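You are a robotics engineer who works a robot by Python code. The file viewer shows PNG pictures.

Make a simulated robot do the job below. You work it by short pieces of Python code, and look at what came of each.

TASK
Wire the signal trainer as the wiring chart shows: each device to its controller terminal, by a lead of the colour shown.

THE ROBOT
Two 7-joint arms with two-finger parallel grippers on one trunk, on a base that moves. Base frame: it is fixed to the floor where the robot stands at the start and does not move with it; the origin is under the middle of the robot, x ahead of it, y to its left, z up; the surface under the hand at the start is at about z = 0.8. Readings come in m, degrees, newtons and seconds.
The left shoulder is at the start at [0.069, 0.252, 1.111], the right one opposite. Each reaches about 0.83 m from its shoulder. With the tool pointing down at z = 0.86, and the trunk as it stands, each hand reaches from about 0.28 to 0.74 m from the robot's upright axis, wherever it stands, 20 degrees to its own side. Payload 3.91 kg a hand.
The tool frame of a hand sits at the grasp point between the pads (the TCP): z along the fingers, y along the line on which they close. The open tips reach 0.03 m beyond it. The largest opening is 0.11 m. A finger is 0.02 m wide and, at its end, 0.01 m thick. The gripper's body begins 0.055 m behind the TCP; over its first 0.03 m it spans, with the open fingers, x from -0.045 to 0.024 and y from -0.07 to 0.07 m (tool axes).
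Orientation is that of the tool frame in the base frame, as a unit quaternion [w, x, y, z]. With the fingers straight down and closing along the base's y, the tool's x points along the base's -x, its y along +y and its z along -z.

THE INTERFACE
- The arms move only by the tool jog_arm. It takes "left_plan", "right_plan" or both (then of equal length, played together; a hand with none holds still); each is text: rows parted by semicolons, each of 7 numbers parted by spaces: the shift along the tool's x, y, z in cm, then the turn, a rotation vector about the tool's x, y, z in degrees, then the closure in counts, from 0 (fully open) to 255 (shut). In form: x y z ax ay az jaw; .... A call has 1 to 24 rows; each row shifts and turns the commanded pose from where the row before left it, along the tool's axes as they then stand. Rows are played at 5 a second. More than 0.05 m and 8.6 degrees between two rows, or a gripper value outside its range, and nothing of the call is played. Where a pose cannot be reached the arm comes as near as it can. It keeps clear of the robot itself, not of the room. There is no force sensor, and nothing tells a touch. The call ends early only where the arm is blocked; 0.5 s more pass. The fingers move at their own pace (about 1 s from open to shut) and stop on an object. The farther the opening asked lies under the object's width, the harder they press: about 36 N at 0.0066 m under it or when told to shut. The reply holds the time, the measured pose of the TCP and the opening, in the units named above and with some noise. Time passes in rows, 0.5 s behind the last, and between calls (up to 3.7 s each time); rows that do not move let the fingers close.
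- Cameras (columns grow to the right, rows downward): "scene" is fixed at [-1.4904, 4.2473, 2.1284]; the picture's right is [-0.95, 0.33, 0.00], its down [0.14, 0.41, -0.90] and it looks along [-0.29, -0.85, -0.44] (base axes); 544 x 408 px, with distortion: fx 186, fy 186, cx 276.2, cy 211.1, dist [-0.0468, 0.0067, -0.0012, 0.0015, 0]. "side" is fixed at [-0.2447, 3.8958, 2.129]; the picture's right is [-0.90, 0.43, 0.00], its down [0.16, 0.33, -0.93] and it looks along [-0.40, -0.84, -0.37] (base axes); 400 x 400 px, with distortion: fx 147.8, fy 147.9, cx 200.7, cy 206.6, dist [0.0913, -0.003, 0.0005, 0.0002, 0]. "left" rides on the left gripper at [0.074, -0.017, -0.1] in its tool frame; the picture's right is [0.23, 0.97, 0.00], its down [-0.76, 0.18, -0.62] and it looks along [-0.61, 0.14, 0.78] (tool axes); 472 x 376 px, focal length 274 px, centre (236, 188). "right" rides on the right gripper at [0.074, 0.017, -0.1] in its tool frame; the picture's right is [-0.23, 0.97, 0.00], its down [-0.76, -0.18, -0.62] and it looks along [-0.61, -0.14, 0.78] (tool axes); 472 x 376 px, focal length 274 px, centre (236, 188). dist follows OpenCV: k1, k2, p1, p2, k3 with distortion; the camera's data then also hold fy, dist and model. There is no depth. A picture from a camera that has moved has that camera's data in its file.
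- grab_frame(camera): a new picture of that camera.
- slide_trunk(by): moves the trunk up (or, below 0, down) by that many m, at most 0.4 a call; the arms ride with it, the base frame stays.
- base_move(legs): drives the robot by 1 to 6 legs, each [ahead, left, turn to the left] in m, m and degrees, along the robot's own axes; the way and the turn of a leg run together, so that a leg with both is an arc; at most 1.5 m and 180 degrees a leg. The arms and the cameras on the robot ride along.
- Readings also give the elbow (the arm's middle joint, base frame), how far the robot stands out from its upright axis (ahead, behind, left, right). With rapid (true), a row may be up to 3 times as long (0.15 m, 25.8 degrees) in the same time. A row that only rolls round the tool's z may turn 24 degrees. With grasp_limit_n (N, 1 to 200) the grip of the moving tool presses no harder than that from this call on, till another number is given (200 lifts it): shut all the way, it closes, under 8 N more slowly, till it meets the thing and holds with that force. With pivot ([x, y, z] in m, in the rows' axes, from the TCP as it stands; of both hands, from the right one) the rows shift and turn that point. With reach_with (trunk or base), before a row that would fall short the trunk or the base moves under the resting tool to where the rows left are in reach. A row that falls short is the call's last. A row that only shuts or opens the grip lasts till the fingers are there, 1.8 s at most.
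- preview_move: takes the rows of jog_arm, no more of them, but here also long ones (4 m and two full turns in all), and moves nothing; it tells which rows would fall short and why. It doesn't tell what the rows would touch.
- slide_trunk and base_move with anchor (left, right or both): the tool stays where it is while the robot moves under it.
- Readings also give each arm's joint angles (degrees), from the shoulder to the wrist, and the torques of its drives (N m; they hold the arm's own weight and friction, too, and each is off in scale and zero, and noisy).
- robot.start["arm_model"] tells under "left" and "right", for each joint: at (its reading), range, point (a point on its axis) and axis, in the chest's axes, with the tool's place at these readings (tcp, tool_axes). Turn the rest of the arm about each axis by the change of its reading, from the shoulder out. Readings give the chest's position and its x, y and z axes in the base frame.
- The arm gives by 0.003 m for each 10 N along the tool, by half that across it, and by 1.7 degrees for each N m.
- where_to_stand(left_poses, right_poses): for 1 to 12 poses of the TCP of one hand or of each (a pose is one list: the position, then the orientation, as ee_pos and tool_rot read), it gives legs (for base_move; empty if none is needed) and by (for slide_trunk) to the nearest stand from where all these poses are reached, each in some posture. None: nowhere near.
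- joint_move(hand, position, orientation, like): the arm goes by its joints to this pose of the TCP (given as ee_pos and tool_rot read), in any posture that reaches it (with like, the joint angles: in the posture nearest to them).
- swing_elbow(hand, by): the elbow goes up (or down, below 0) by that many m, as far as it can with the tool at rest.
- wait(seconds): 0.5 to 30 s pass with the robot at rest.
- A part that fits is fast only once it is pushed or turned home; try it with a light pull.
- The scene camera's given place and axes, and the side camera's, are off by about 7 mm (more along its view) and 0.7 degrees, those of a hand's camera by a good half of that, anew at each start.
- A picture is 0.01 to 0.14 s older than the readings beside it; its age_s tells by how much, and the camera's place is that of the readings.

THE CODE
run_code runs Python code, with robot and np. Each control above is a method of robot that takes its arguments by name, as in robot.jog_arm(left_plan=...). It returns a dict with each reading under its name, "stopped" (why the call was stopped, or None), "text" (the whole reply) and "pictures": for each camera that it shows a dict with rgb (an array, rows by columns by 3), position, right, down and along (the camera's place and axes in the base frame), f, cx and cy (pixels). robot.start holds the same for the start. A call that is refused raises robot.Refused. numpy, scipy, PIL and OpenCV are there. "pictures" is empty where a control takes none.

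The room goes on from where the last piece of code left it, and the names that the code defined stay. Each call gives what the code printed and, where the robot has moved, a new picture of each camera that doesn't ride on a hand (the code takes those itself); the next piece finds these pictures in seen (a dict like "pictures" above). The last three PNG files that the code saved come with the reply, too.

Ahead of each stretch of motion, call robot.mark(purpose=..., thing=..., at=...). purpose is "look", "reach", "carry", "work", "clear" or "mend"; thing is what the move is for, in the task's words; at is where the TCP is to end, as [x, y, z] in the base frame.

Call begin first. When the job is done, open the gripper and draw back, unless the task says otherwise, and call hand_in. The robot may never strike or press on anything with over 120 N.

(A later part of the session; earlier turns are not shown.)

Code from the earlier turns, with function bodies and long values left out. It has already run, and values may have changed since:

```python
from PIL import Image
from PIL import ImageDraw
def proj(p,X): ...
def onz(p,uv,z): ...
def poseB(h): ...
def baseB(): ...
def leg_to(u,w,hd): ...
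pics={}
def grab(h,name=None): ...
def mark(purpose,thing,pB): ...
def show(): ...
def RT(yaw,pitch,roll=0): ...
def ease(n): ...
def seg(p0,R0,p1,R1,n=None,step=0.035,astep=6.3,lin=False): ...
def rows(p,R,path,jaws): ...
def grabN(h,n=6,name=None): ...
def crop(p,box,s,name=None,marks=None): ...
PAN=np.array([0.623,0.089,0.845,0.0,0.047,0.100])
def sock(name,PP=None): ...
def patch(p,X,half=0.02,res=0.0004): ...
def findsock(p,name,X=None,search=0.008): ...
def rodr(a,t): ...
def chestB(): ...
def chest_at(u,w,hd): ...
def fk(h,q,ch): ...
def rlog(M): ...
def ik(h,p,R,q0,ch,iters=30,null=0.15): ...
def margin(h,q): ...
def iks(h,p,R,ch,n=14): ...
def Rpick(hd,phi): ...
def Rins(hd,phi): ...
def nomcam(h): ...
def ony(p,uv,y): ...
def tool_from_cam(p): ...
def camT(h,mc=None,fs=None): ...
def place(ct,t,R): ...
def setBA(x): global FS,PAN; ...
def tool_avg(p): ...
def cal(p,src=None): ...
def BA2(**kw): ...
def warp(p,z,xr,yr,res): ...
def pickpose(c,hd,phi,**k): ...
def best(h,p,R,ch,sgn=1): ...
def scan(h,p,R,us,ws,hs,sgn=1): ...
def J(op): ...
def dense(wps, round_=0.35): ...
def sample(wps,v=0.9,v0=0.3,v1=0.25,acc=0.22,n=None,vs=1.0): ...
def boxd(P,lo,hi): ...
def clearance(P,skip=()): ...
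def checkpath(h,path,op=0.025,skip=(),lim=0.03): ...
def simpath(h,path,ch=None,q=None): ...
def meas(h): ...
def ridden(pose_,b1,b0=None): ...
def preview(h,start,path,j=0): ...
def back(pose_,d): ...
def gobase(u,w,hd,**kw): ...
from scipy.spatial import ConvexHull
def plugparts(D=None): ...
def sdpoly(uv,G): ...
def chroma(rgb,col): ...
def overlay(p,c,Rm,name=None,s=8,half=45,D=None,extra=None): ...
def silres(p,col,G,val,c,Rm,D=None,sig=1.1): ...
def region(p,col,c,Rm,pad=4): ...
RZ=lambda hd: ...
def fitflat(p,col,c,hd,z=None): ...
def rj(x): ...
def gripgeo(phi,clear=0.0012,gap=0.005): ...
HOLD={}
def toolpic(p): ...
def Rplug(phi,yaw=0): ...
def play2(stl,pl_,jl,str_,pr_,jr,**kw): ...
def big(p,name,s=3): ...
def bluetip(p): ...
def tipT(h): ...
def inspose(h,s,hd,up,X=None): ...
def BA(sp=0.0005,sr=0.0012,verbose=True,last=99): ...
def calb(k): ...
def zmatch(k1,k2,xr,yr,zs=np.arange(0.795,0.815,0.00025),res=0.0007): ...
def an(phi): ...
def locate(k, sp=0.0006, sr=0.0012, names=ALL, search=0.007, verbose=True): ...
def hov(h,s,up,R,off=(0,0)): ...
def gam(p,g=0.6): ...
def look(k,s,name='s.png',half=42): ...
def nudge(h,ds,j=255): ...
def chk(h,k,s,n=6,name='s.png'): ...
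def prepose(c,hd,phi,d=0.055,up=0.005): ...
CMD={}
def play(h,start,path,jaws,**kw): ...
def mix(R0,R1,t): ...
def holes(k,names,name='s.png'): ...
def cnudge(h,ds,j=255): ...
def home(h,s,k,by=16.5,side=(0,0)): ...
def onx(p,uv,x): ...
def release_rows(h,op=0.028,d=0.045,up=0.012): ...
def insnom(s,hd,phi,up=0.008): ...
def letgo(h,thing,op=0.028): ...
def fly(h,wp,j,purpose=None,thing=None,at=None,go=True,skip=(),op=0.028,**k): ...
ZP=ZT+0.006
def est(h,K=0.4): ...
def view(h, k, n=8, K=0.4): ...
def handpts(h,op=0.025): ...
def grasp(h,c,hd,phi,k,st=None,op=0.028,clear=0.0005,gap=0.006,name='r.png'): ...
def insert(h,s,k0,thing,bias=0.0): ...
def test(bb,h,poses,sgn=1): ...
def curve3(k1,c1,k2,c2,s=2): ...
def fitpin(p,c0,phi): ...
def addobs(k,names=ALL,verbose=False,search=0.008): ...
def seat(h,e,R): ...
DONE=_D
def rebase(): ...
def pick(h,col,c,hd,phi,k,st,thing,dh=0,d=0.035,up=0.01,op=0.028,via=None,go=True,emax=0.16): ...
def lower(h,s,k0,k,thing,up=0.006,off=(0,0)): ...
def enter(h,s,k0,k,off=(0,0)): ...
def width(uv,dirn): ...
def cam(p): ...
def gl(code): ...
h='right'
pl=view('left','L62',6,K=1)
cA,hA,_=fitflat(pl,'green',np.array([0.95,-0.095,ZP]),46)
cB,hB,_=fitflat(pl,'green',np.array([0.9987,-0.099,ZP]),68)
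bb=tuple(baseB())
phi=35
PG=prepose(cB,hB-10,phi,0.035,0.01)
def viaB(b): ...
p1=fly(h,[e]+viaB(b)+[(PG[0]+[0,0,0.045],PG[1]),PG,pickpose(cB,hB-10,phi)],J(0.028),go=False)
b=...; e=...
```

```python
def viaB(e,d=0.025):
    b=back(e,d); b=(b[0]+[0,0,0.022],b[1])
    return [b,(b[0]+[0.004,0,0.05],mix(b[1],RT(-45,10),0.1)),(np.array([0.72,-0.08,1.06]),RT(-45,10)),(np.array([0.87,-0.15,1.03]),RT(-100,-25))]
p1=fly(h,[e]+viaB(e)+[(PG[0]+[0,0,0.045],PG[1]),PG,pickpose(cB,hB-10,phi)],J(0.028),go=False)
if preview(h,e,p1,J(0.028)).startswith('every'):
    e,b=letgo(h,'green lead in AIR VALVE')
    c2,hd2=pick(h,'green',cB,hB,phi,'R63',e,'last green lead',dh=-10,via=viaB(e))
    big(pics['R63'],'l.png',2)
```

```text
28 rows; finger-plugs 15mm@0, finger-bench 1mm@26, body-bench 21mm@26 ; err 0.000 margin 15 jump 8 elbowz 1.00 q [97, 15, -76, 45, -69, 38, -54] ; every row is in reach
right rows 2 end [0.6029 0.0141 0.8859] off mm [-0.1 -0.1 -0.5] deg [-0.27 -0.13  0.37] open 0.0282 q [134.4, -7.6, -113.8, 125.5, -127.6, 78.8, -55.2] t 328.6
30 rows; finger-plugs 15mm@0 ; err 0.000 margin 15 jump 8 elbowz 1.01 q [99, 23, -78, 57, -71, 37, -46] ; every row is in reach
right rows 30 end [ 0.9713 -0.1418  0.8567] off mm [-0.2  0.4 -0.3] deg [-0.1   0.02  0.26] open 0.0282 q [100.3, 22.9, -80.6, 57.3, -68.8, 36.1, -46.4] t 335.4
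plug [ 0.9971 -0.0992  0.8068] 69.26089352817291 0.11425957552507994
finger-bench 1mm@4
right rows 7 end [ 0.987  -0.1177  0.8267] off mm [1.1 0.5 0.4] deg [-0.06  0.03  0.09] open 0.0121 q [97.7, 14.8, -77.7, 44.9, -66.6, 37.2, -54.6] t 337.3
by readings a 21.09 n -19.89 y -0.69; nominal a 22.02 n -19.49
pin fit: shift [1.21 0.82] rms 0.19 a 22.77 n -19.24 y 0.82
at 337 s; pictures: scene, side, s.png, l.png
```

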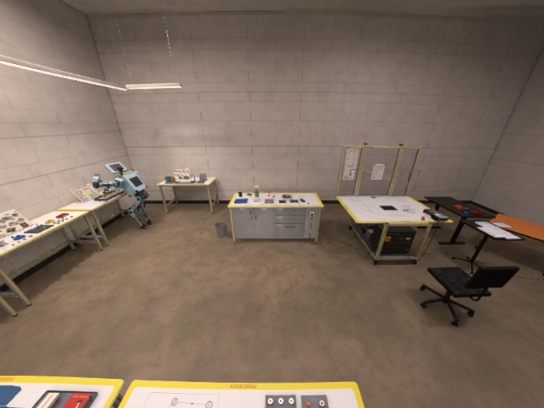

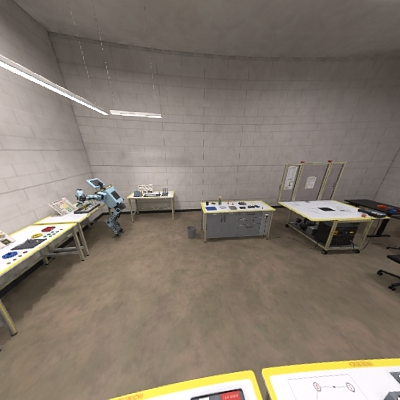

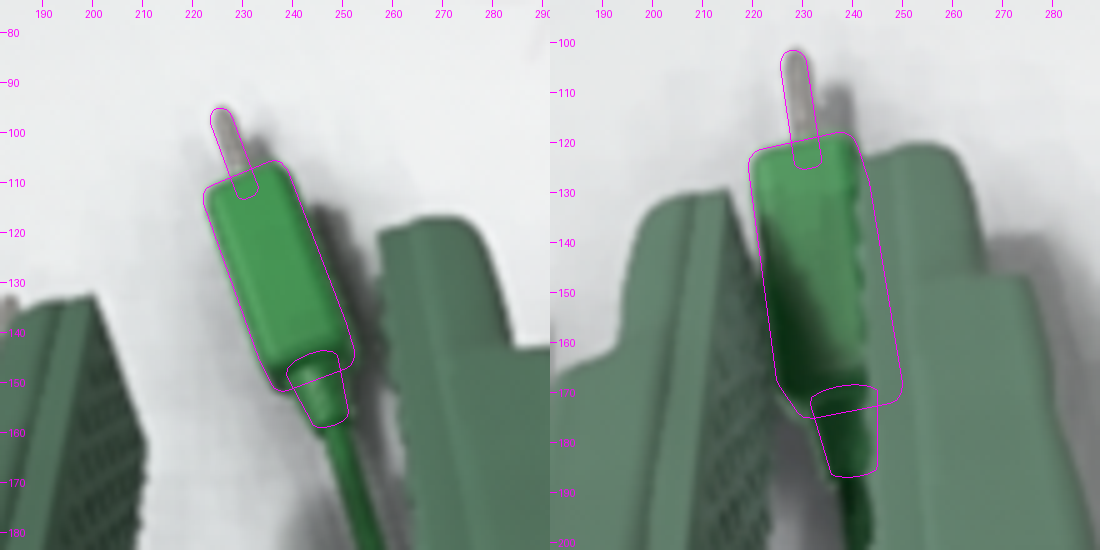

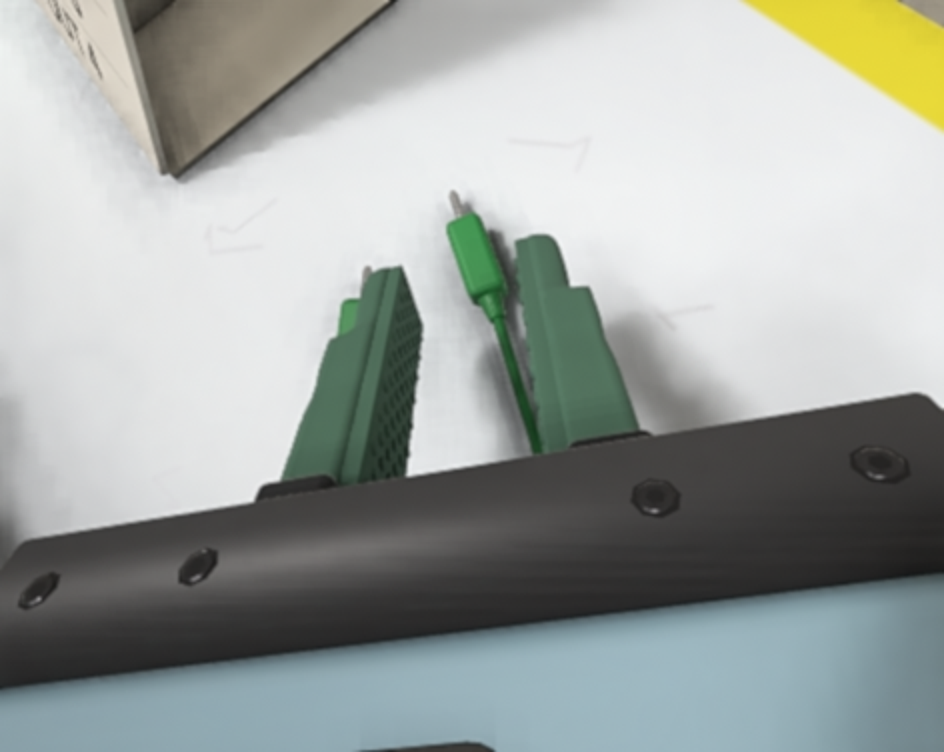

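```python
st=est(h); H=inspose(h,'C6',10,0.07)
wp=[st,(st[0]+[0,0,0.03],st[1]),(np.array([0.95,-0.125,0.94]),mix(st[1],RT(-100,-25),0.2)),(np.array([0.88,-0.11,1.02]),RT(-100,-25)),(np.array([0.78,-0.05,1.05]),RT(-45,10)),(H[0]+[0.004,-0.005,0.035],mix(RT(-45,10),H[1],0.9)),H]
path=fly(h,wp,255,go=False,op=0.012,v0=0.2,v1=0.1,acc=0.2)
if preview(h,st,path,255).startswith('every'):
    mark('carry','green lead to OUT 1',H[0]); play(h,st,path,255)
    t,R,e=chk(h,'R64','C6'); big(pics['R64'],'r.png',3)
    pl=view('left','L64',4,K=1); big(pl,'l.png',2)
```

```text
27 rows; finger-bench 29mm@0 ; err 0.000 margin 23 jump 8 elbowz 1.00 q [136, 2, -102, 110, -113, 80, -77] ; every row is in reach
right rows 27 end [0.7029 0.0186 0.9712] off mm [-0.3  1.5  0.3] deg [-0.18  0.18  0.15] open 0.012 q [140.7, 0.6, -104.8, 109.8, -109.5, 75.4, -75.8] t 343.8
R64 ['C6'] tip - hole mm [-0.34  0.8  70.39] axis [-0.003  -0.0034 -1.    ]
at 344 s; pictures: scene, side, s.png, r.png, l.png
```

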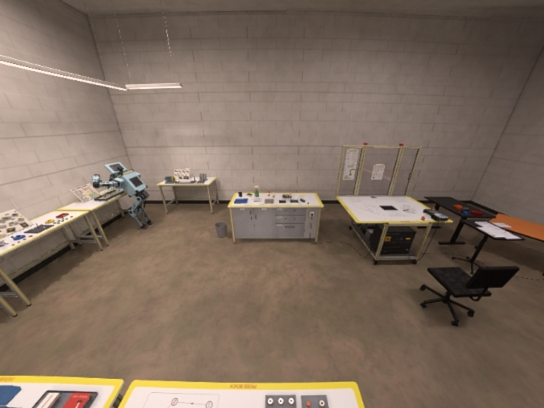

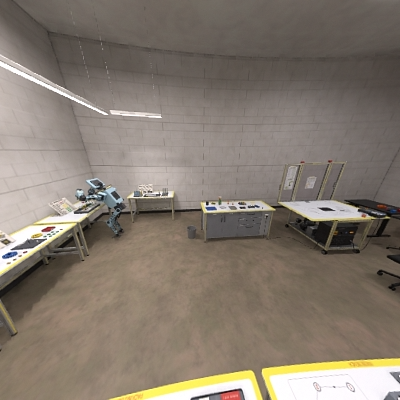

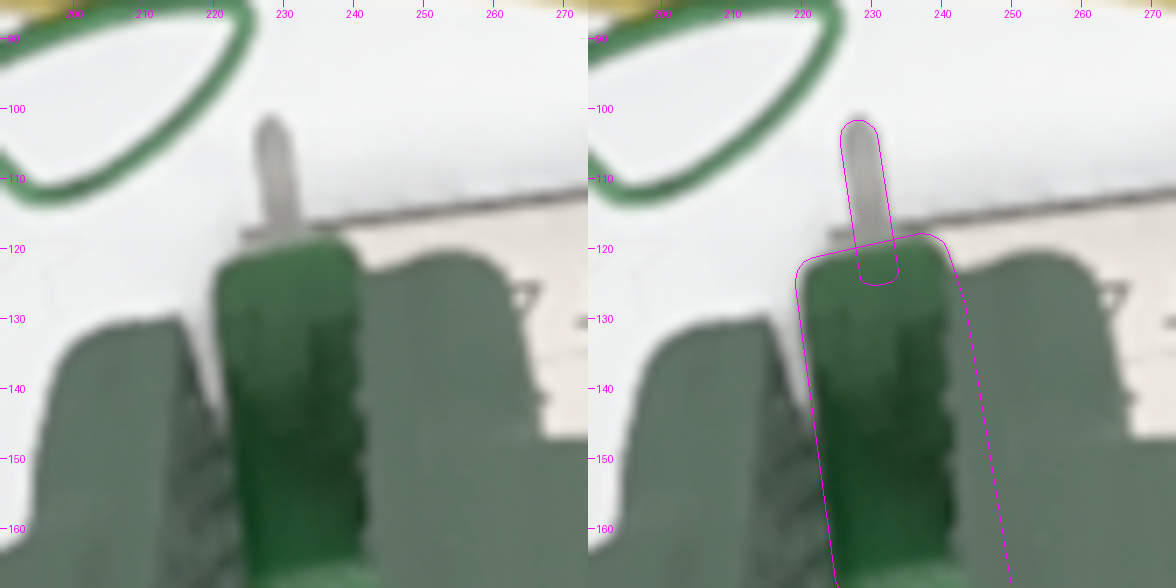

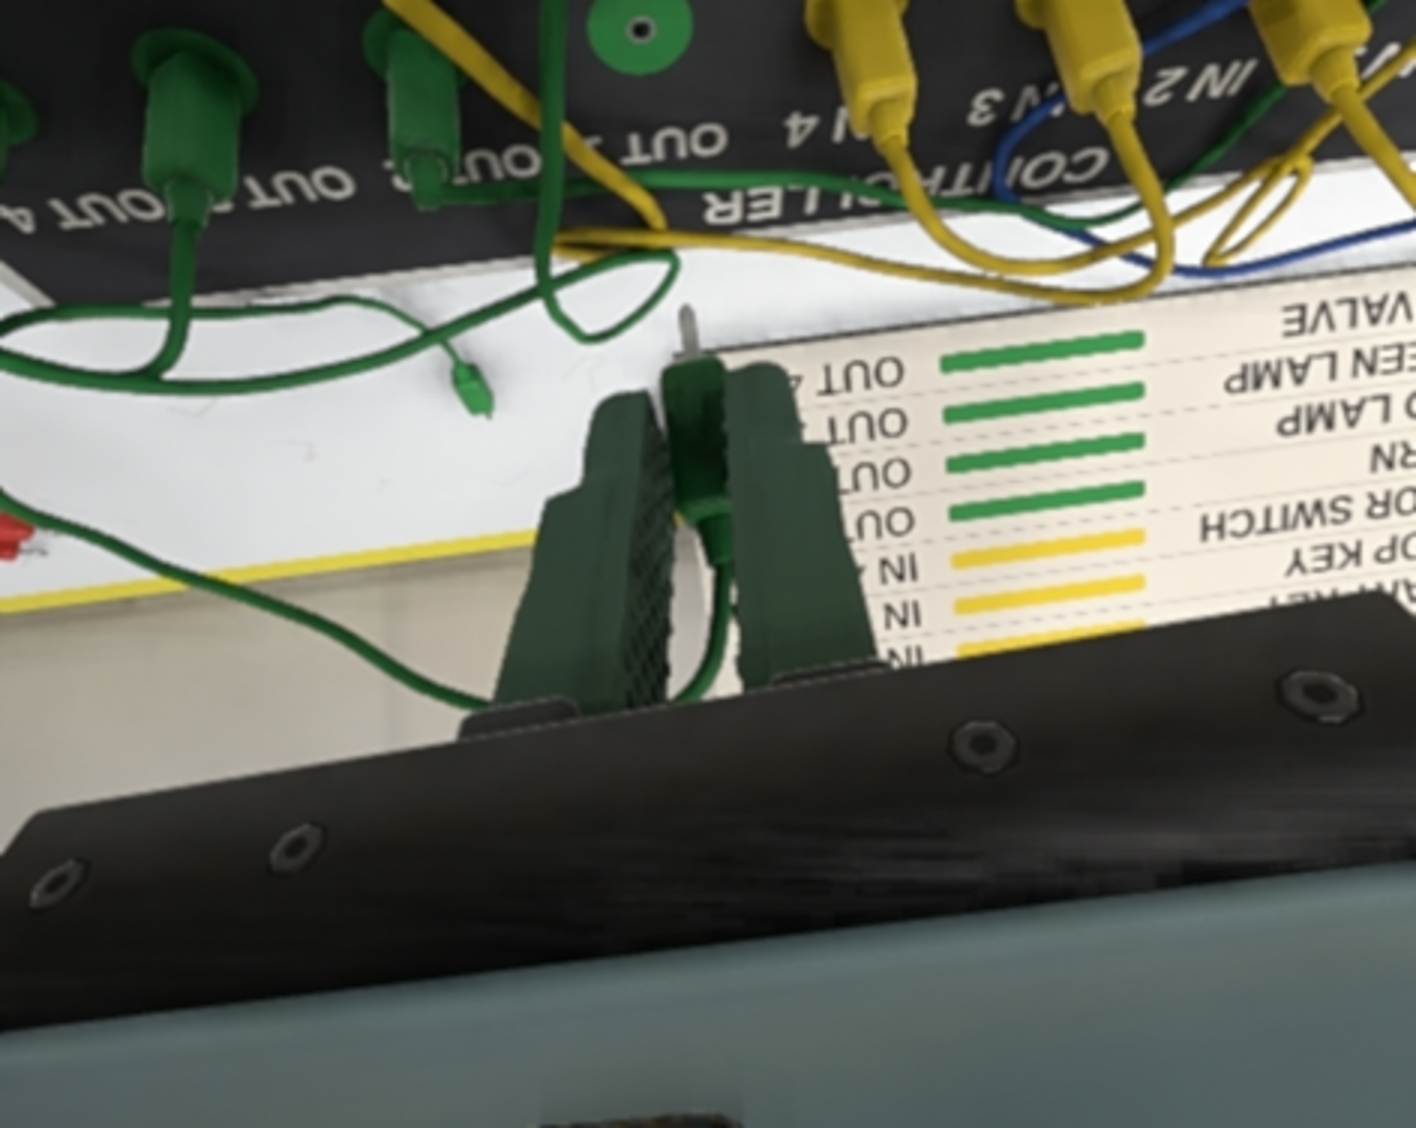

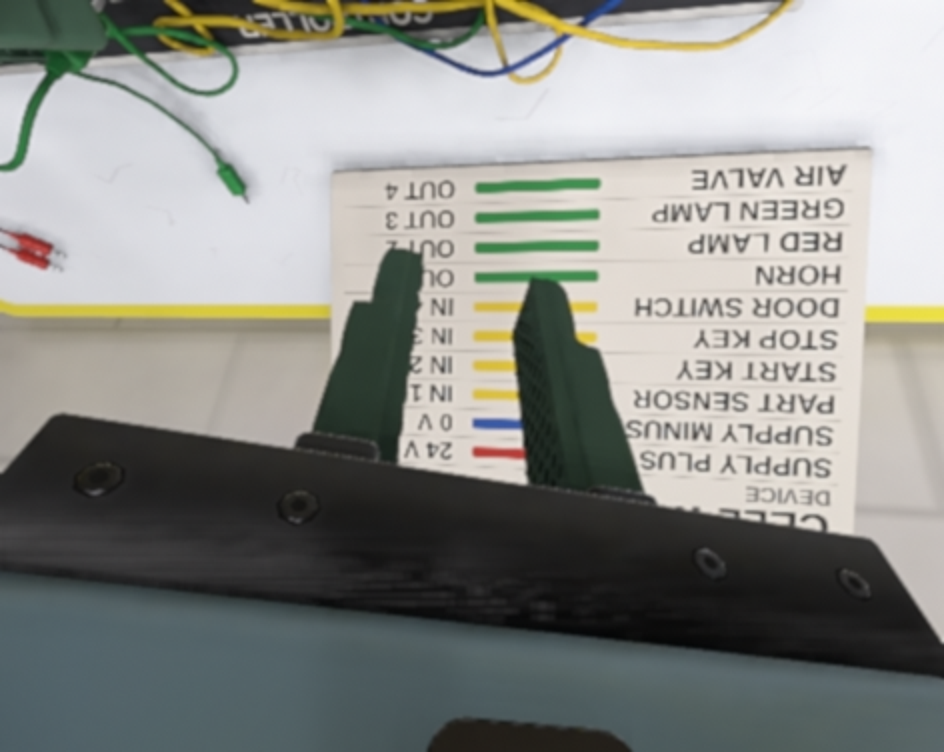

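```python
print(sock('C6'))
s3=lambda L:np.array(L,float)*2/3
print('yellow D7'); print(curve3('R64',s3([(400,0),(470,65),(530,110),(590,160),(630,195),(660,222)]),'R58',s3([(1370,60),(1350,160),(1250,250),(1100,305),(950,330),(870,335),(800,325),(770,315)])))
print('green D6'); print(curve3('R64',s3([(552,0),(550,100),(548,200),(545,280),(560,320),(595,338),(650,305)]),'L62',[(95,0),(120,30),(150,65),(185,90),(215,94),(236,75),(228,52),(190,33),(100,38),(0,50)]))
p=calb('R64')
for nm,L in [('green C7',[(470,193),(600,185),(665,180),(760,180),(860,190)]),('yellow C4',[(600,238),(670,238),(800,252),(950,282)]),('green D6',[(552,0),(550,100),(548,200)]),('yellow D7',[(470,65),(590,160),(660,222)])]:
    print(nm)
    for uv in L: print('  ',uv,[np.round(onz(p,np.array(uv)/3-1/3,z)[:2],3).tolist() for z in (0.86,0.875,0.89,0.905)])
for k in ('R52','R61'): pass
Image.fromarray(np.vstack([np.array(Image.fromarray(pics[k]['rgb'][:230]).resize((1416,690),Image.BICUBIC)) for k in('R52','L52')])).save('l.png')
```

```text
[0.7222 0.0207 0.85  ]
yellow D7
[[ 0.667 -0.012  0.907  0.401  0.   ]
 [ 0.68  -0.006  0.904  0.374  0.   ]
 [ 0.696 -0.     0.897  0.718  0.002]
 [ 0.717  0.007  0.888  0.14   0.   ]
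 [ 0.739  0.014  0.878  0.553  0.004]
 [ 0.763  0.021  0.866  0.245  0.006]]
green D6
[[ 0.753 -0.     0.8   47.541  0.002]
 [ 0.784 -0.007  0.8   21.516  0.007]
 [ 0.795 -0.011  0.827  0.021  0.034]
 [ 0.831 -0.02   0.828  0.086  0.064]
 [ 0.771 -0.008  0.886  0.148  0.043]
 [ 0.798 -0.002  0.875  0.167  0.036]
 [ 0.802  0.015  0.863  0.176  0.056]]
green C7
   (470, 193) [[0.752, -0.025], [0.736, -0.021], [0.72, -0.017], [0.704, -0.013]]
   (600, 185) [[0.755, 0.007], [0.738, 0.008], [0.722, 0.008], [0.705, 0.009]]
   (665, 180) [[0.756, 0.023], [0.739, 0.022], [0.723, 0.021], [0.706, 0.021]]
   (760, 180) [[0.759, 0.047], [0.743, 0.044], [0.726, 0.041], [0.709, 0.038]]
   (860, 190) [[0.767, 0.074], [0.75, 0.068], [0.732, 0.063], [0.714, 0.057]]
yellow C4
   (600, 238) [[0.774, 0.004], [0.755, 0.005], [0.737, 0.006], [0.719, 0.007]]
   (670, 238) [[0.777, 0.023], [0.759, 0.022], [0.74, 0.021], [0.721, 0.021]]
   (800, 252) [[0.79, 0.06], [0.77, 0.056], [0.75, 0.051], [0.73, 0.047]]
   (950, 282) [[0.814, 0.111], [0.791, 0.102], [0.769, 0.092], [0.747, 0.083]]
green D6
   (552, 0) [[0.706, 0.004], [0.694, 0.005], [0.683, 0.006], [0.671, 0.007]]
   (550, 100) [[0.728, -0.001], [0.715, 0.001], [0.701, 0.002], [0.687, 0.004]]
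   (548, 200) [[0.758, -0.007], [0.741, -0.005], [0.724, -0.003], [0.708, -0.0]]
yellow D7
   (470, 65) [[0.718, -0.015], [0.705, -0.012], [0.692, -0.009], [0.679, -0.006]]
   (590, 160) [[0.746, 0.005], [0.731, 0.006], [0.715, 0.007], [0.7, 0.008]]
   (660, 222) [[0.77, 0.021], [0.752, 0.02], [0.734, 0.02], [0.716, 0.019]]
at 344 s; pictures: l.png
```

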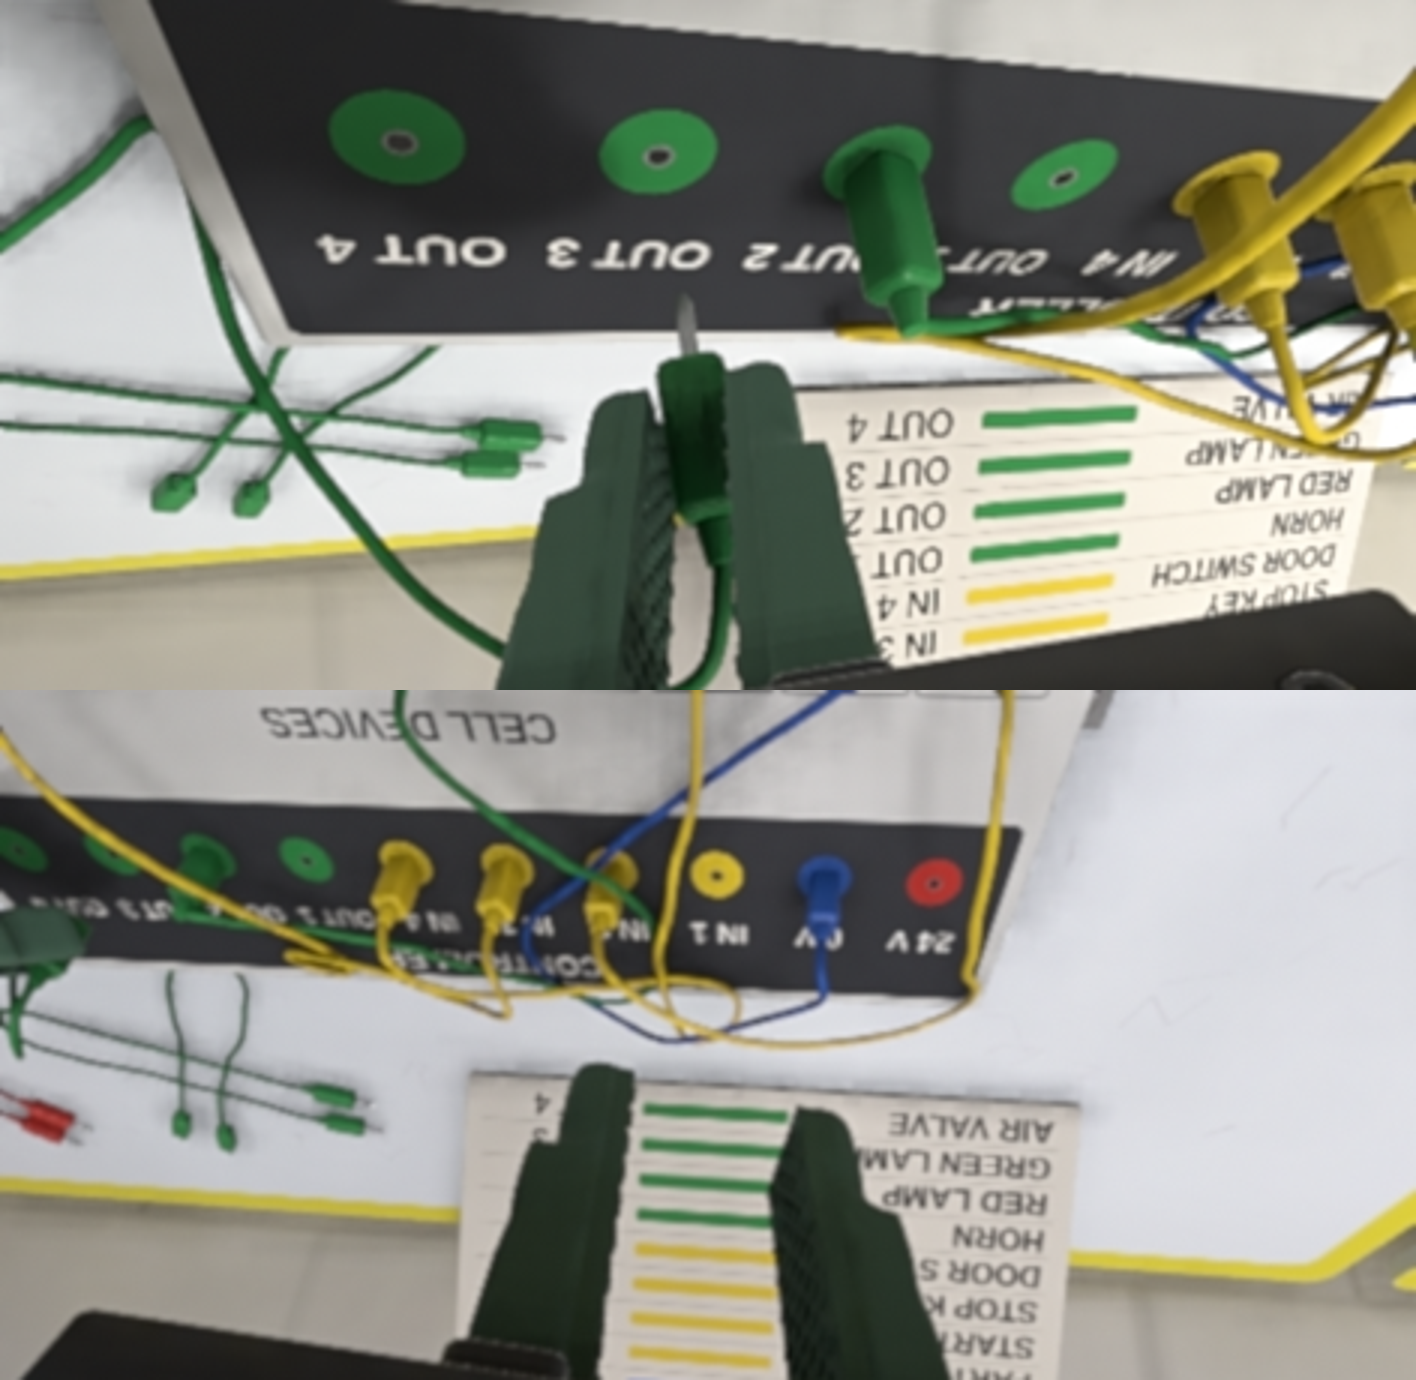

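```python
c7=s3([(470,193),(600,185),(665,180),(760,180),(860,190)])
print(curve3('R64',c7,'R58',s3([(918,305),(935,335),(952,365),(958,395),(975,410)])))
print(curve3('R64',c7,'R52',s3([(915,330),(970,322),(1030,315),(1130,330),(1230,355)])))
print(curve3('R64',c7,'L52',s3([(185,225),(300,245),(400,260),(500,280)])))
print(curve3('R64',s3([(600,238),(670,238),(800,252),(950,282)]),'R52',s3([(840,332),(950,342),(1050,365),(1200,420),(1300,450)])))
big(pics['R58'],'l.png',4); Image.open('l.png').crop((900,200,1888,800)).save('l.png')
```

```text
[[ 0.725 -0.018  0.885  0.305  0.   ]
 [ 0.736  0.008  0.877  0.112  0.001]
 [ 0.742  0.022  0.872  0.306  0.001]
 [ 0.751  0.045  0.868  0.208  0.001]
 [ 0.759  0.072  0.867  0.309  0.002]]
[[ 0.724 -0.018  0.886  0.515  0.001]
 [ 0.735  0.008  0.878  0.358  0.003]
 [ 0.737  0.022  0.877  0.304  0.006]
 [ 0.737  0.043  0.88   0.44   0.01 ]
 [ 0.738  0.065  0.885  0.387  0.014]]
[[ 0.755 -0.025  0.858  0.094  0.079]
 [ 0.821  0.004  0.8    0.192  0.034]
 [ 0.803  0.025  0.817  1.298  0.051]
 [ 0.771  0.049  0.85   1.859  0.08 ]
 [ 0.743  0.066  0.881  0.804  0.07 ]]
[[0.768 0.005 0.865 0.235 0.005]
 [0.761 0.022 0.873 0.261 0.012]
 [0.706 0.042 0.923 0.172 0.009]
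 [0.743 0.081 0.908 0.038 0.094]]
at 344 s; pictures: l.png
```

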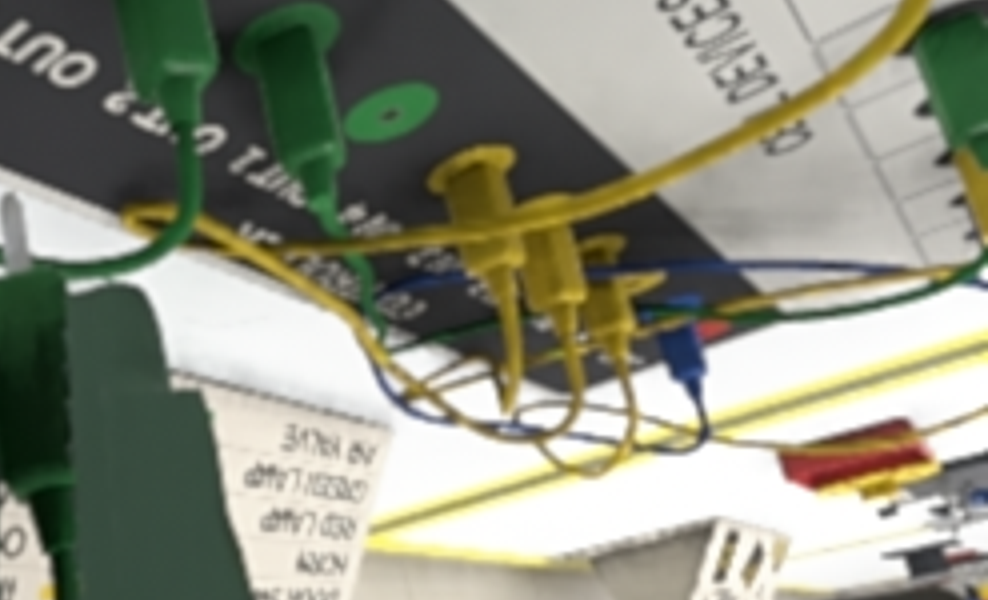

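```python
st=pics['R64']['ba']; R2=Rins(-10,35)
H1=hov(h,'C6',0.04,mix(st[1],R2,0.8),(-0.001,0.005)); H2=hov(h,'C6',0.012,R2,(-0.001,0.004))
fly(h,[st,H1,H2],255,'carry','green lead to OUT 1',op=0.012,v=0.45,v0=0.25,v1=0.08,acc=0.12)
t,R,e=chk(h,'R65','C6',8); big(pics['R65'],'r.png',3)
```

```text
8 rows; finger-plugs 19mm@6 ; err 0.000 margin 15 jump 3 elbowz 1.17 q [131, -8, -107, 101, -112, 87, -58] ; every row is in reach
right rows 8 end [0.703  0.0281 0.9135] off mm [0.8 0.4 0.7] deg [-0.22 -0.05 -0.24] open 0.012 q [134.8, -9.4, -109.5, 100.4, -109.3, 83.6, -56.9] t 345.9
R65 ['C6'] tip - hole mm [-0.22  4.1  12.65] axis [ 0.0008 -0.0039 -1.    ]
at 346 s; pictures: scene, side, s.png, r.png
```

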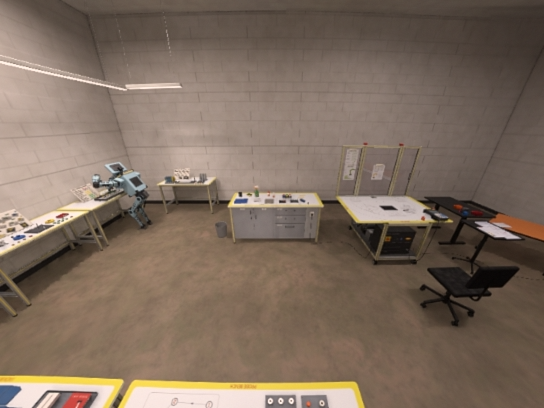

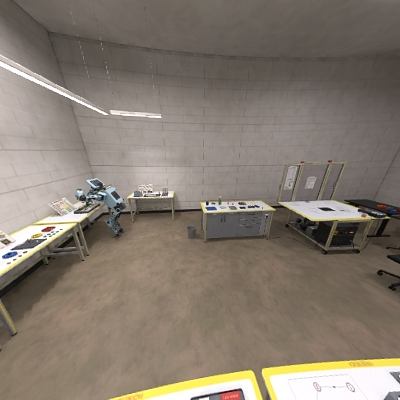

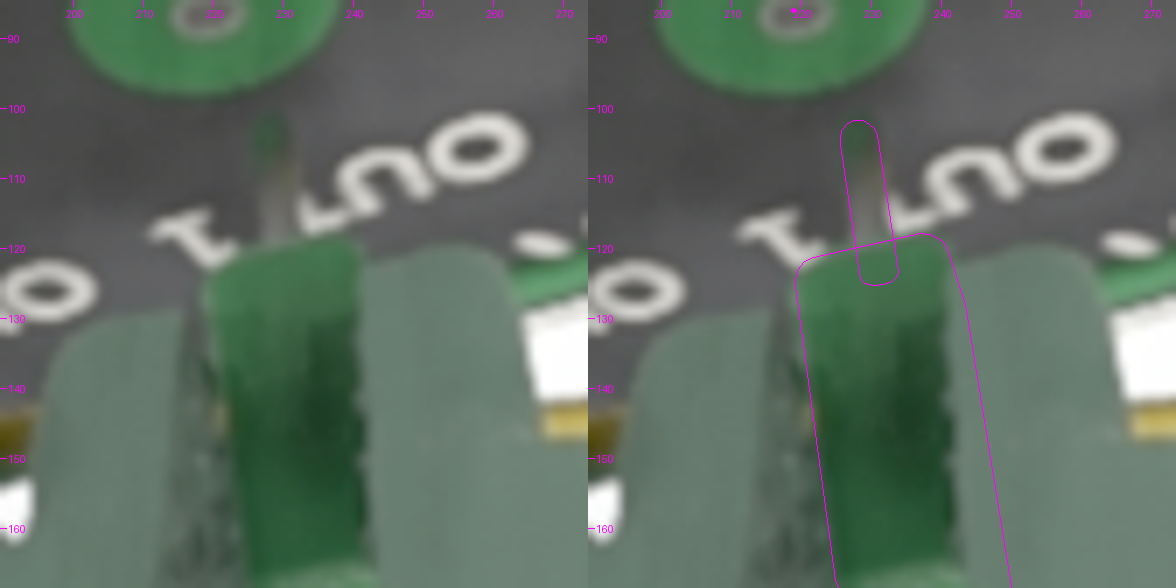

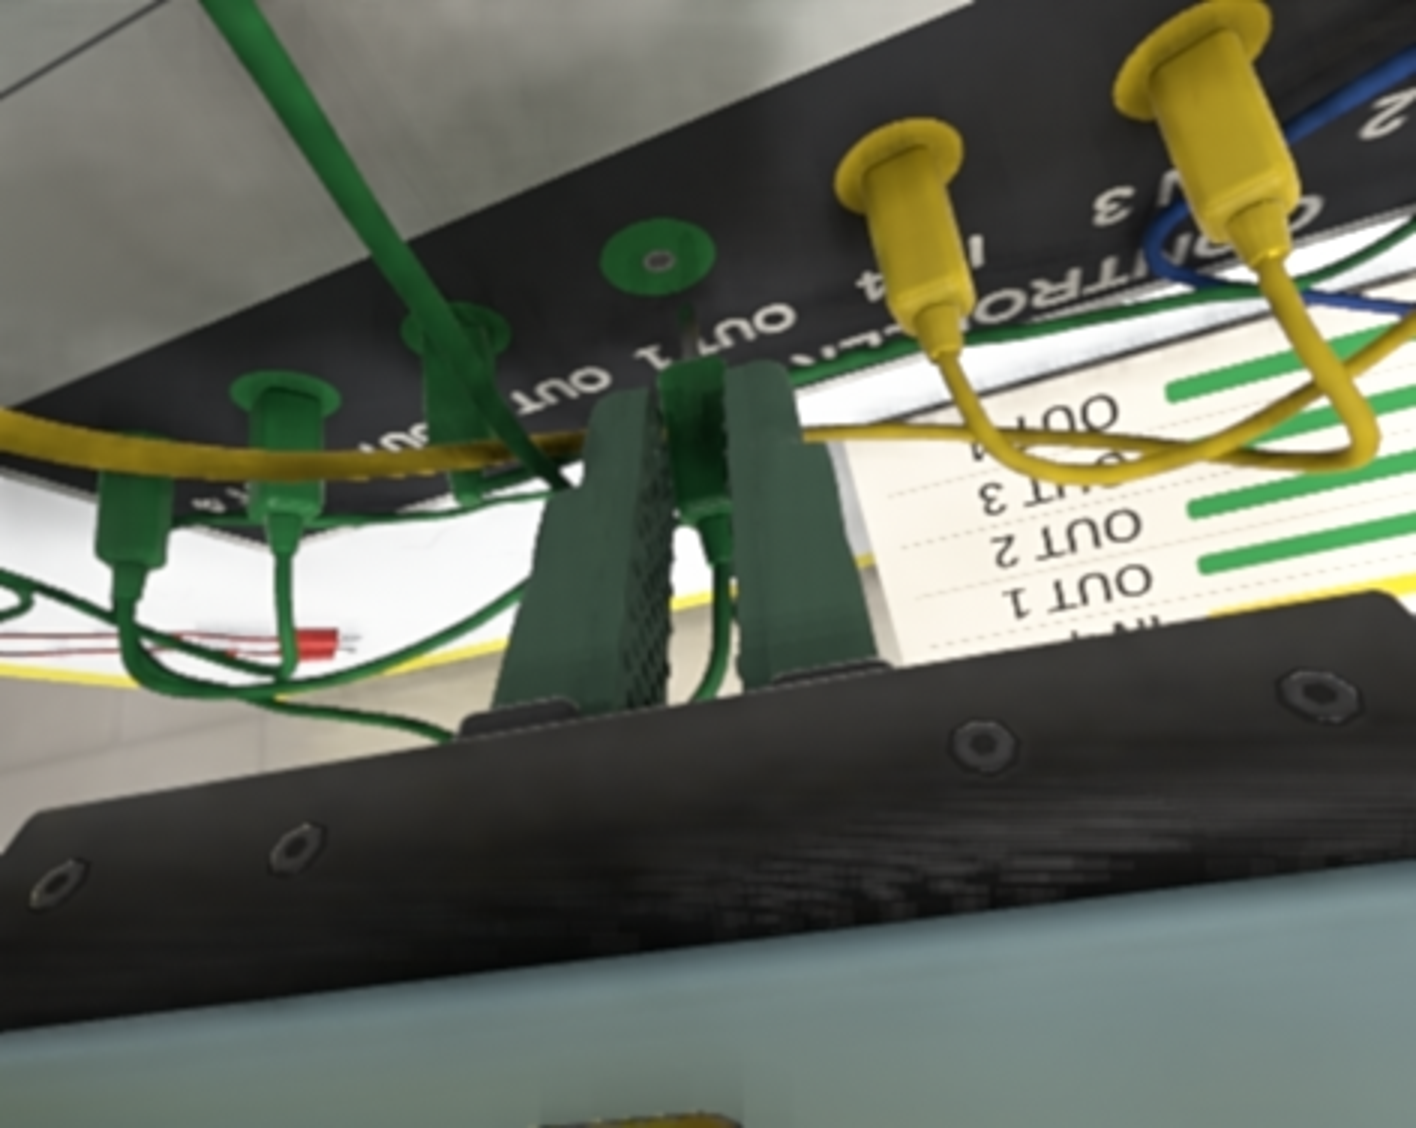

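```python
e=insert('right','C6','R65','green lead into OUT 1')
pl=view('left','L66',6,K=1); big(pl,'l.png',2); big(pics['R65b'],'r.png',2)
cA,hA,e_=fitflat(pl,'green',np.array([0.935,-0.085,ZP]),5); print(cA,hA,e_)
```

```text
right rows 5 end [0.7017 0.0242 0.8966] off mm [-1.5  0.2  0.8] deg [0.05 0.03 0.02] open 0.012 q [133.3, -9.5, -111.2, 100.7, -111.0, 82.7, -55.7] t 347.2
no sockets seen
R65a [] tip - hole mm [-1.48  0.22 -4.23] axis [ 0.0002 -0.003  -1.    ]
right rows 4 end [0.7013 0.0237 0.8882] off mm [-1.8 -0.3 12.4] deg [ 0.07 -1.25 -0.07] open 0.012 q [132.2, -10.3, -112.5, 100.5, -113.0, 82.8, -54.2] t 348.3
no sockets seen
R65b [] tip - hole mm [ -0.72  -0.27 -12.19] axis [ 0.0226 -0.0026 -0.9997]
seat depth 12.49 (home is about 13.4)
[ 0.933  -0.0726  0.8068] -1.7017315346647206 0.12262997459137773
at 348 s; pictures: scene, side, s.png, l.png, r.png
```

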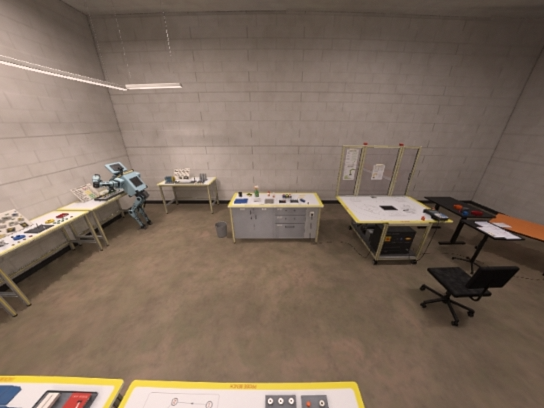

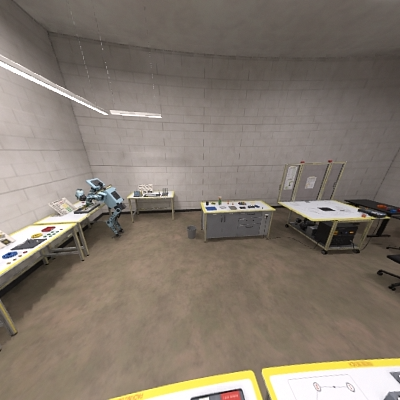

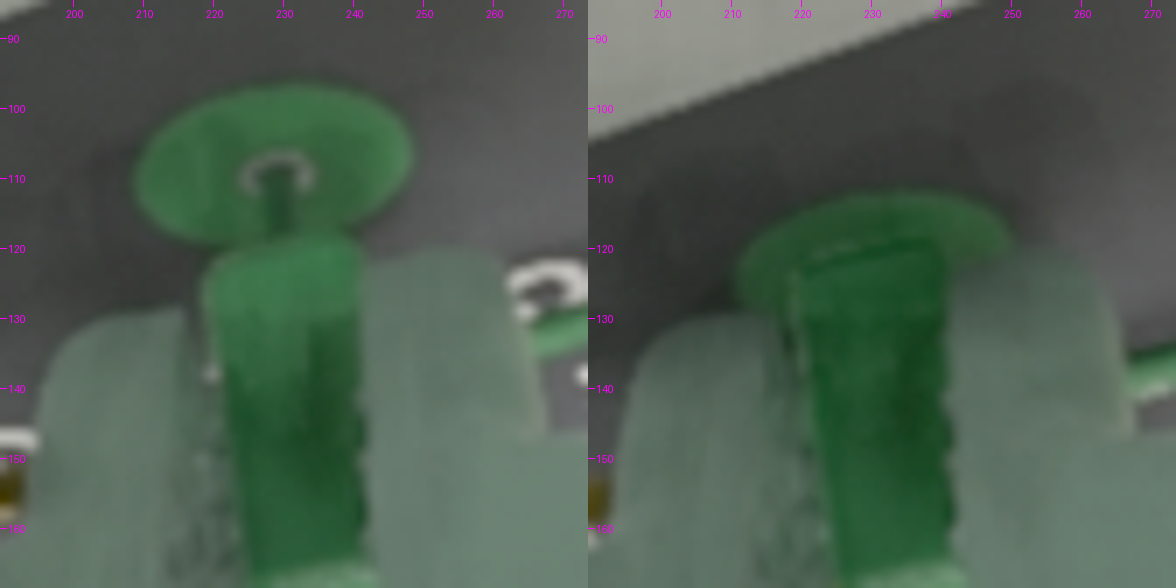

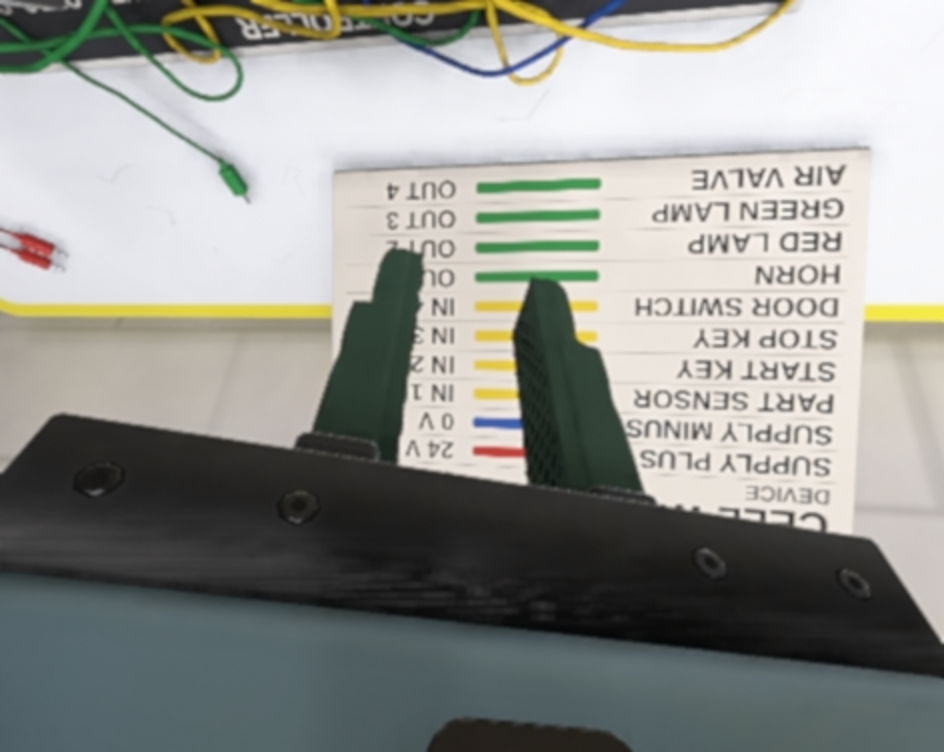

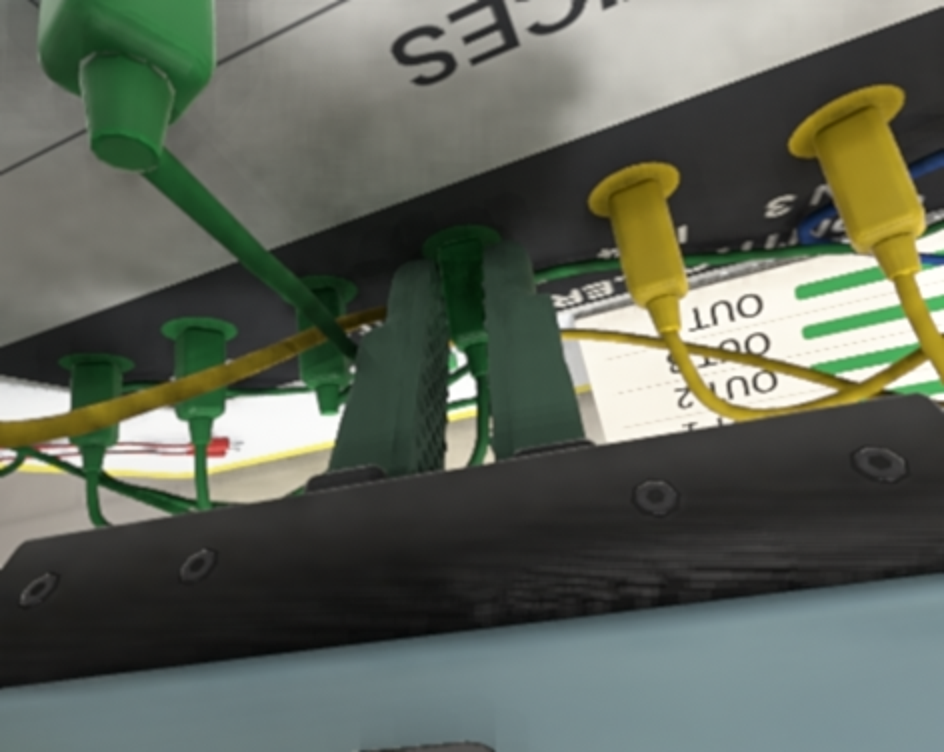

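```python
print(PAN)
def discov(k,c0,phi,gaps=(0,0.001),rad=0.011):
    p_=gam(pics[k],0.6); q=toolpic(p_); a,n=an(phi); base=c0+a*0.014; uv=proj(q,base); box=(uv[0]-28,uv[1]-22,uv[0]+28,uv[1]+22)
    B=crop(p_,box,12); d_=ImageDraw.Draw(B); x0,y0=int(round(box[0])),int(round(box[1]))
    for gp,col in zip(gaps,[(255,0,255),(255,255,0)]):
        th=np.linspace(0,6.283,40); X=base+a*gp+rad*(np.outer(np.cos(th),n)+np.outer(np.sin(th),[0,1,0])); v=(proj(q,X)-[x0,y0]+0.5)*12
        for z in v: d_.ellipse([z[0]-1.5,z[1]-1.5,z[0]+1.5,z[1]+1.5],fill=col)
    w_=proj(q,c0+plugparts()[0]@Rplug(phi).T); v=(w_[ConvexHull(w_).vertices]-[x0,y0]+0.5)*12; d_.line([tuple(z) for z in np.vstack([v,v[:1]])],fill=(0,255,255))
    return np.array(B)
a40,n40=an(40)
Image.fromarray(np.hstack([discov('R65b',HOLD[h]['c0'],35),discov('R59b',np.array([-0.002,0.0002,0.03]),40)])).save('s.png')
```

```text
[ 0.6225  0.0916  0.85   -0.004   0.047   0.1   ]
at 348 s; pictures: s.png
```

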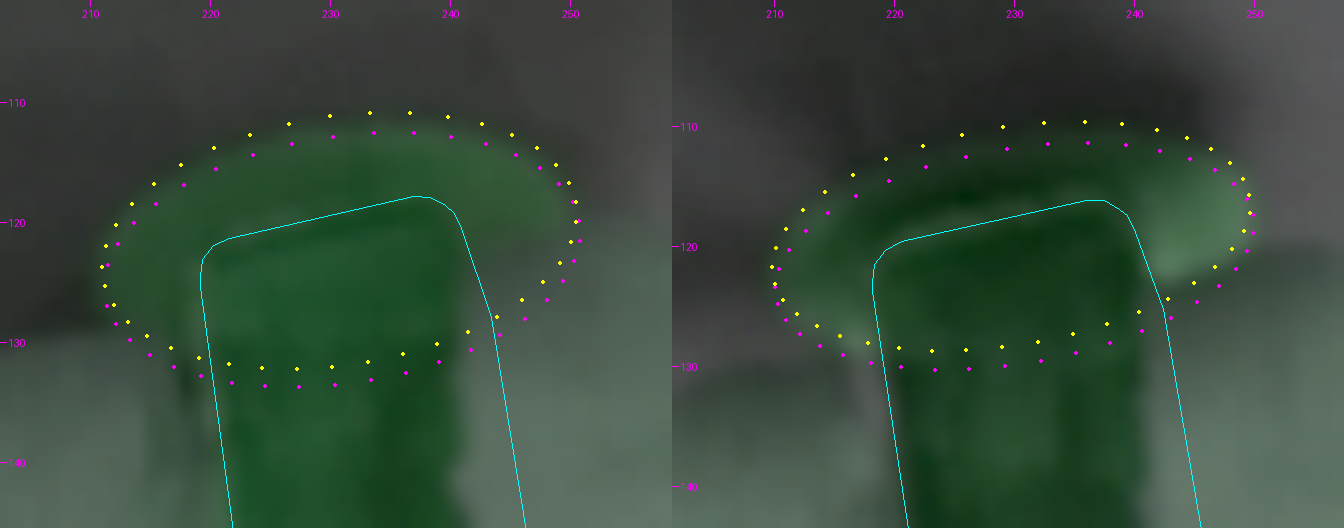

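```python
DONE['C6']='green'
us=(0.13,0.17,0.21,0.25); ws=(-0.15,-0.1,-0.06,0,0.05,0.1)
Y1=(np.array([0.8237,-0.468,ZP]),-44); Y2=(np.array([0.7937,-0.488,ZP]),-53)
for nm,P in [('A42',pickpose(cA,hA,42)),('D8 -10',insnom('D8',-10,42,-0.014)),('D8 10',insnom('D8',10,42,-0.014)),('Y1',pickpose(*Y1,38)),('Y2',pickpose(*Y2,38)),('D5 10',insnom('D5',10,38,-0.014)),('Y second',pickpose([0.75,-0.32,ZP],-65,38)),('C2 30',insnom('C2',30,38,-0.014))]:
    print(nm,checkpath(h,[P],0.028)); scan('right',*P,us,ws,(0,))
for ph in (38,42,46): print(ph,checkpath(h,[pickpose(cA,hA,ph)],0.028,lim=0.06))
```

```text
A42 finger-bench 1mm@0, body-panel 29mm@0, wrist-panel 25mm@0
      w: -0.15 -0.10 -0.06  0.00  0.05  0.10
   0 0.13     -     -     5    24    32    31
   0 0.17     -    13    21    27    24    23
   0 0.21    10    19    25    22    19    18
   0 0.25    14    23    22    18    15    13
D8 -10 finger-panel 5mm@0, finger-plugs 14mm@0
      w: -0.15 -0.10 -0.06  0.00  0.05  0.10
   0 0.13    14    22    28    19    14    10
   0 0.17    12    19    22    13     7     3
   0 0.21     9    16    17     7     1     -
   0 0.25     5    11    12     2     -     -
D8 10 finger-panel 5mm@0, finger-plugs 14mm@0
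      w: -0.15 -0.10 -0.06  0.00  0.05  0.10
   0 0.13    24    26    20    14     9     7
   0 0.17    21    20    14     7     2     -
   0 0.21    18    15     9     1     -     -
   0 0.25    13    10     4     -     -     -
Y1 finger-bench 1mm@0, body-bench 26mm@0
      w: -0.15 -0.10 -0.06  0.00  0.05  0.10
   0 0.13    22    20    18    17    17    18
   0 0.17    20    17    15    13    13    13
   0 0.21    18    14    12    10     9     9
   0 0.25    16    12     9     7     6     6
Y2 finger-bench 1mm@0, body-bench 26mm@0
      w: -0.15 -0.10 -0.06  0.00  0.05  0.10
   0 0.13    25    22    20    18    18    18
   0 0.17    23    20    17    15    14    14
   0 0.21    21    17    15    12    10    10
   0 0.25    16    15    12     9     7     7
D5 10 finger-panel 5mm@0, finger-plugs 14mm@0
      w: -0.15 -0.10 -0.06  0.00  0.05  0.10
   0 0.13     2    10    16    26    26    20
   0 0.17     1     9    14    24    20    13
   0 0.21     0     6    12    21    15     7
   0 0.25     -     3     8    16    10     2
Y second finger-bench 1mm@0, body-bench 26mm@0, wrist-panel 26mm@0, wrist-plugs 29mm@0
      w: -0.15 -0.10 -0.06  0.00  0.05  0.10
   0 0.13    15    16    17    19    22    25
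   0 0.17    13    13    14    15    17    21
   0 0.21    11    11    11    12    13    17
   0 0.25     9     8     8     8    10    13
C2 30 finger-panel 5mm@0, finger-plugs 9mm@0, body-plugs 22mm@0
      w: -0.15 -0.10 -0.06  0.00  0.05  0.10
   0 0.13     -     -     -    10    19    28
   0 0.17     -     -     0    11    20    29
   0 0.21     -     -     1    12    20    29
   0 0.25     -     -     1    11    19    28
38 finger-bench 1mm@0, body-bench 26mm@0, body-panel 27mm@0, wrist-panel 15mm@0, wrist-plugs 23mm@0
42 finger-bench 1mm@0, body-bench 32mm@0, body-panel 29mm@0, wrist-panel 25mm@0, wrist-plugs 36mm@0
46 finger-bench 1mm@0, body-bench 38mm@0, body-panel 33mm@0, wrist-panel 34mm@0, wrist-plugs 46mm@0
at 348 s; pictures: none, as the robot has not moved
```

```python
st,pre,pj,e,b=release_rows(h)
M=(np.array([0.79,-0.07,1.05]),RT(-70,0))
w_=lambda e,b:[e,b,(b[0]+[0.005,-0.003,0.06],mix(b[1],M[1],0.1)),M]
p1=fly(h,w_(e,b),J(0.028),go=False)
if preview(h,e,p1,J(0.028)).startswith('every'):
    e,b=letgo(h,'green lead in OUT 1')
    fly(h,w_(e,b),J(0.028),'clear','green lead in OUT 1')
    b0=baseB(); b1=(0.14,0.035,0); mark('reach','free plug of the last green lead',ridden(M,b1,b0)[0]); gobase(*b1)
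    pr=view('right','R67',6,K=1); pl=view('left','L67',6,K=1); big(pl,'l.png',3); big(pr,'r.png',3); CMD[h]=pics['R67']['ba']; print(CMD[h][0])
```

```text
14 rows; finger-plugs 13mm@0 ; err 0.000 margin 14 jump 6 elbowz 1.17 q [138, 9, -95, 75, -72, 93, -44] ; every row is in reach
right rows 2 end [0.7018 0.0233 0.8878] off mm [-1.4 -0.7  0.1] deg [ 0.15 -0.3  -0.02] open 0.0279 q [132.3, -9.9, -112.3, 100.6, -112.3, 82.5, -54.7] t 349.1
14 rows; finger-plugs 13mm@0 ; err 0.000 margin 14 jump 6 elbowz 1.17 q [138, 9, -94, 75, -72, 93, -44] ; every row is in reach
right rows 14 end [ 0.7896 -0.0718  1.0492] off mm [-0.4 -1.8 -0.8] deg [ 0.52 -0.2  -0.01] open 0.0279 q [135.0, 9.6, -90.7, 76.1, -75.2, 95.0, -43.0] t 352.2
base [ 0.143  0.035 -0.1  ] stands [0.596, 0.3, 0.609, 0.341] t 354.1
L67 ['C0', 'C2'] [ 0.3 -0.2  0.1 -0.2 -0.5  0.1]
[0.6789 0.0307 1.0489]
at 354 s; pictures: scene, side, l.png, r.png
```

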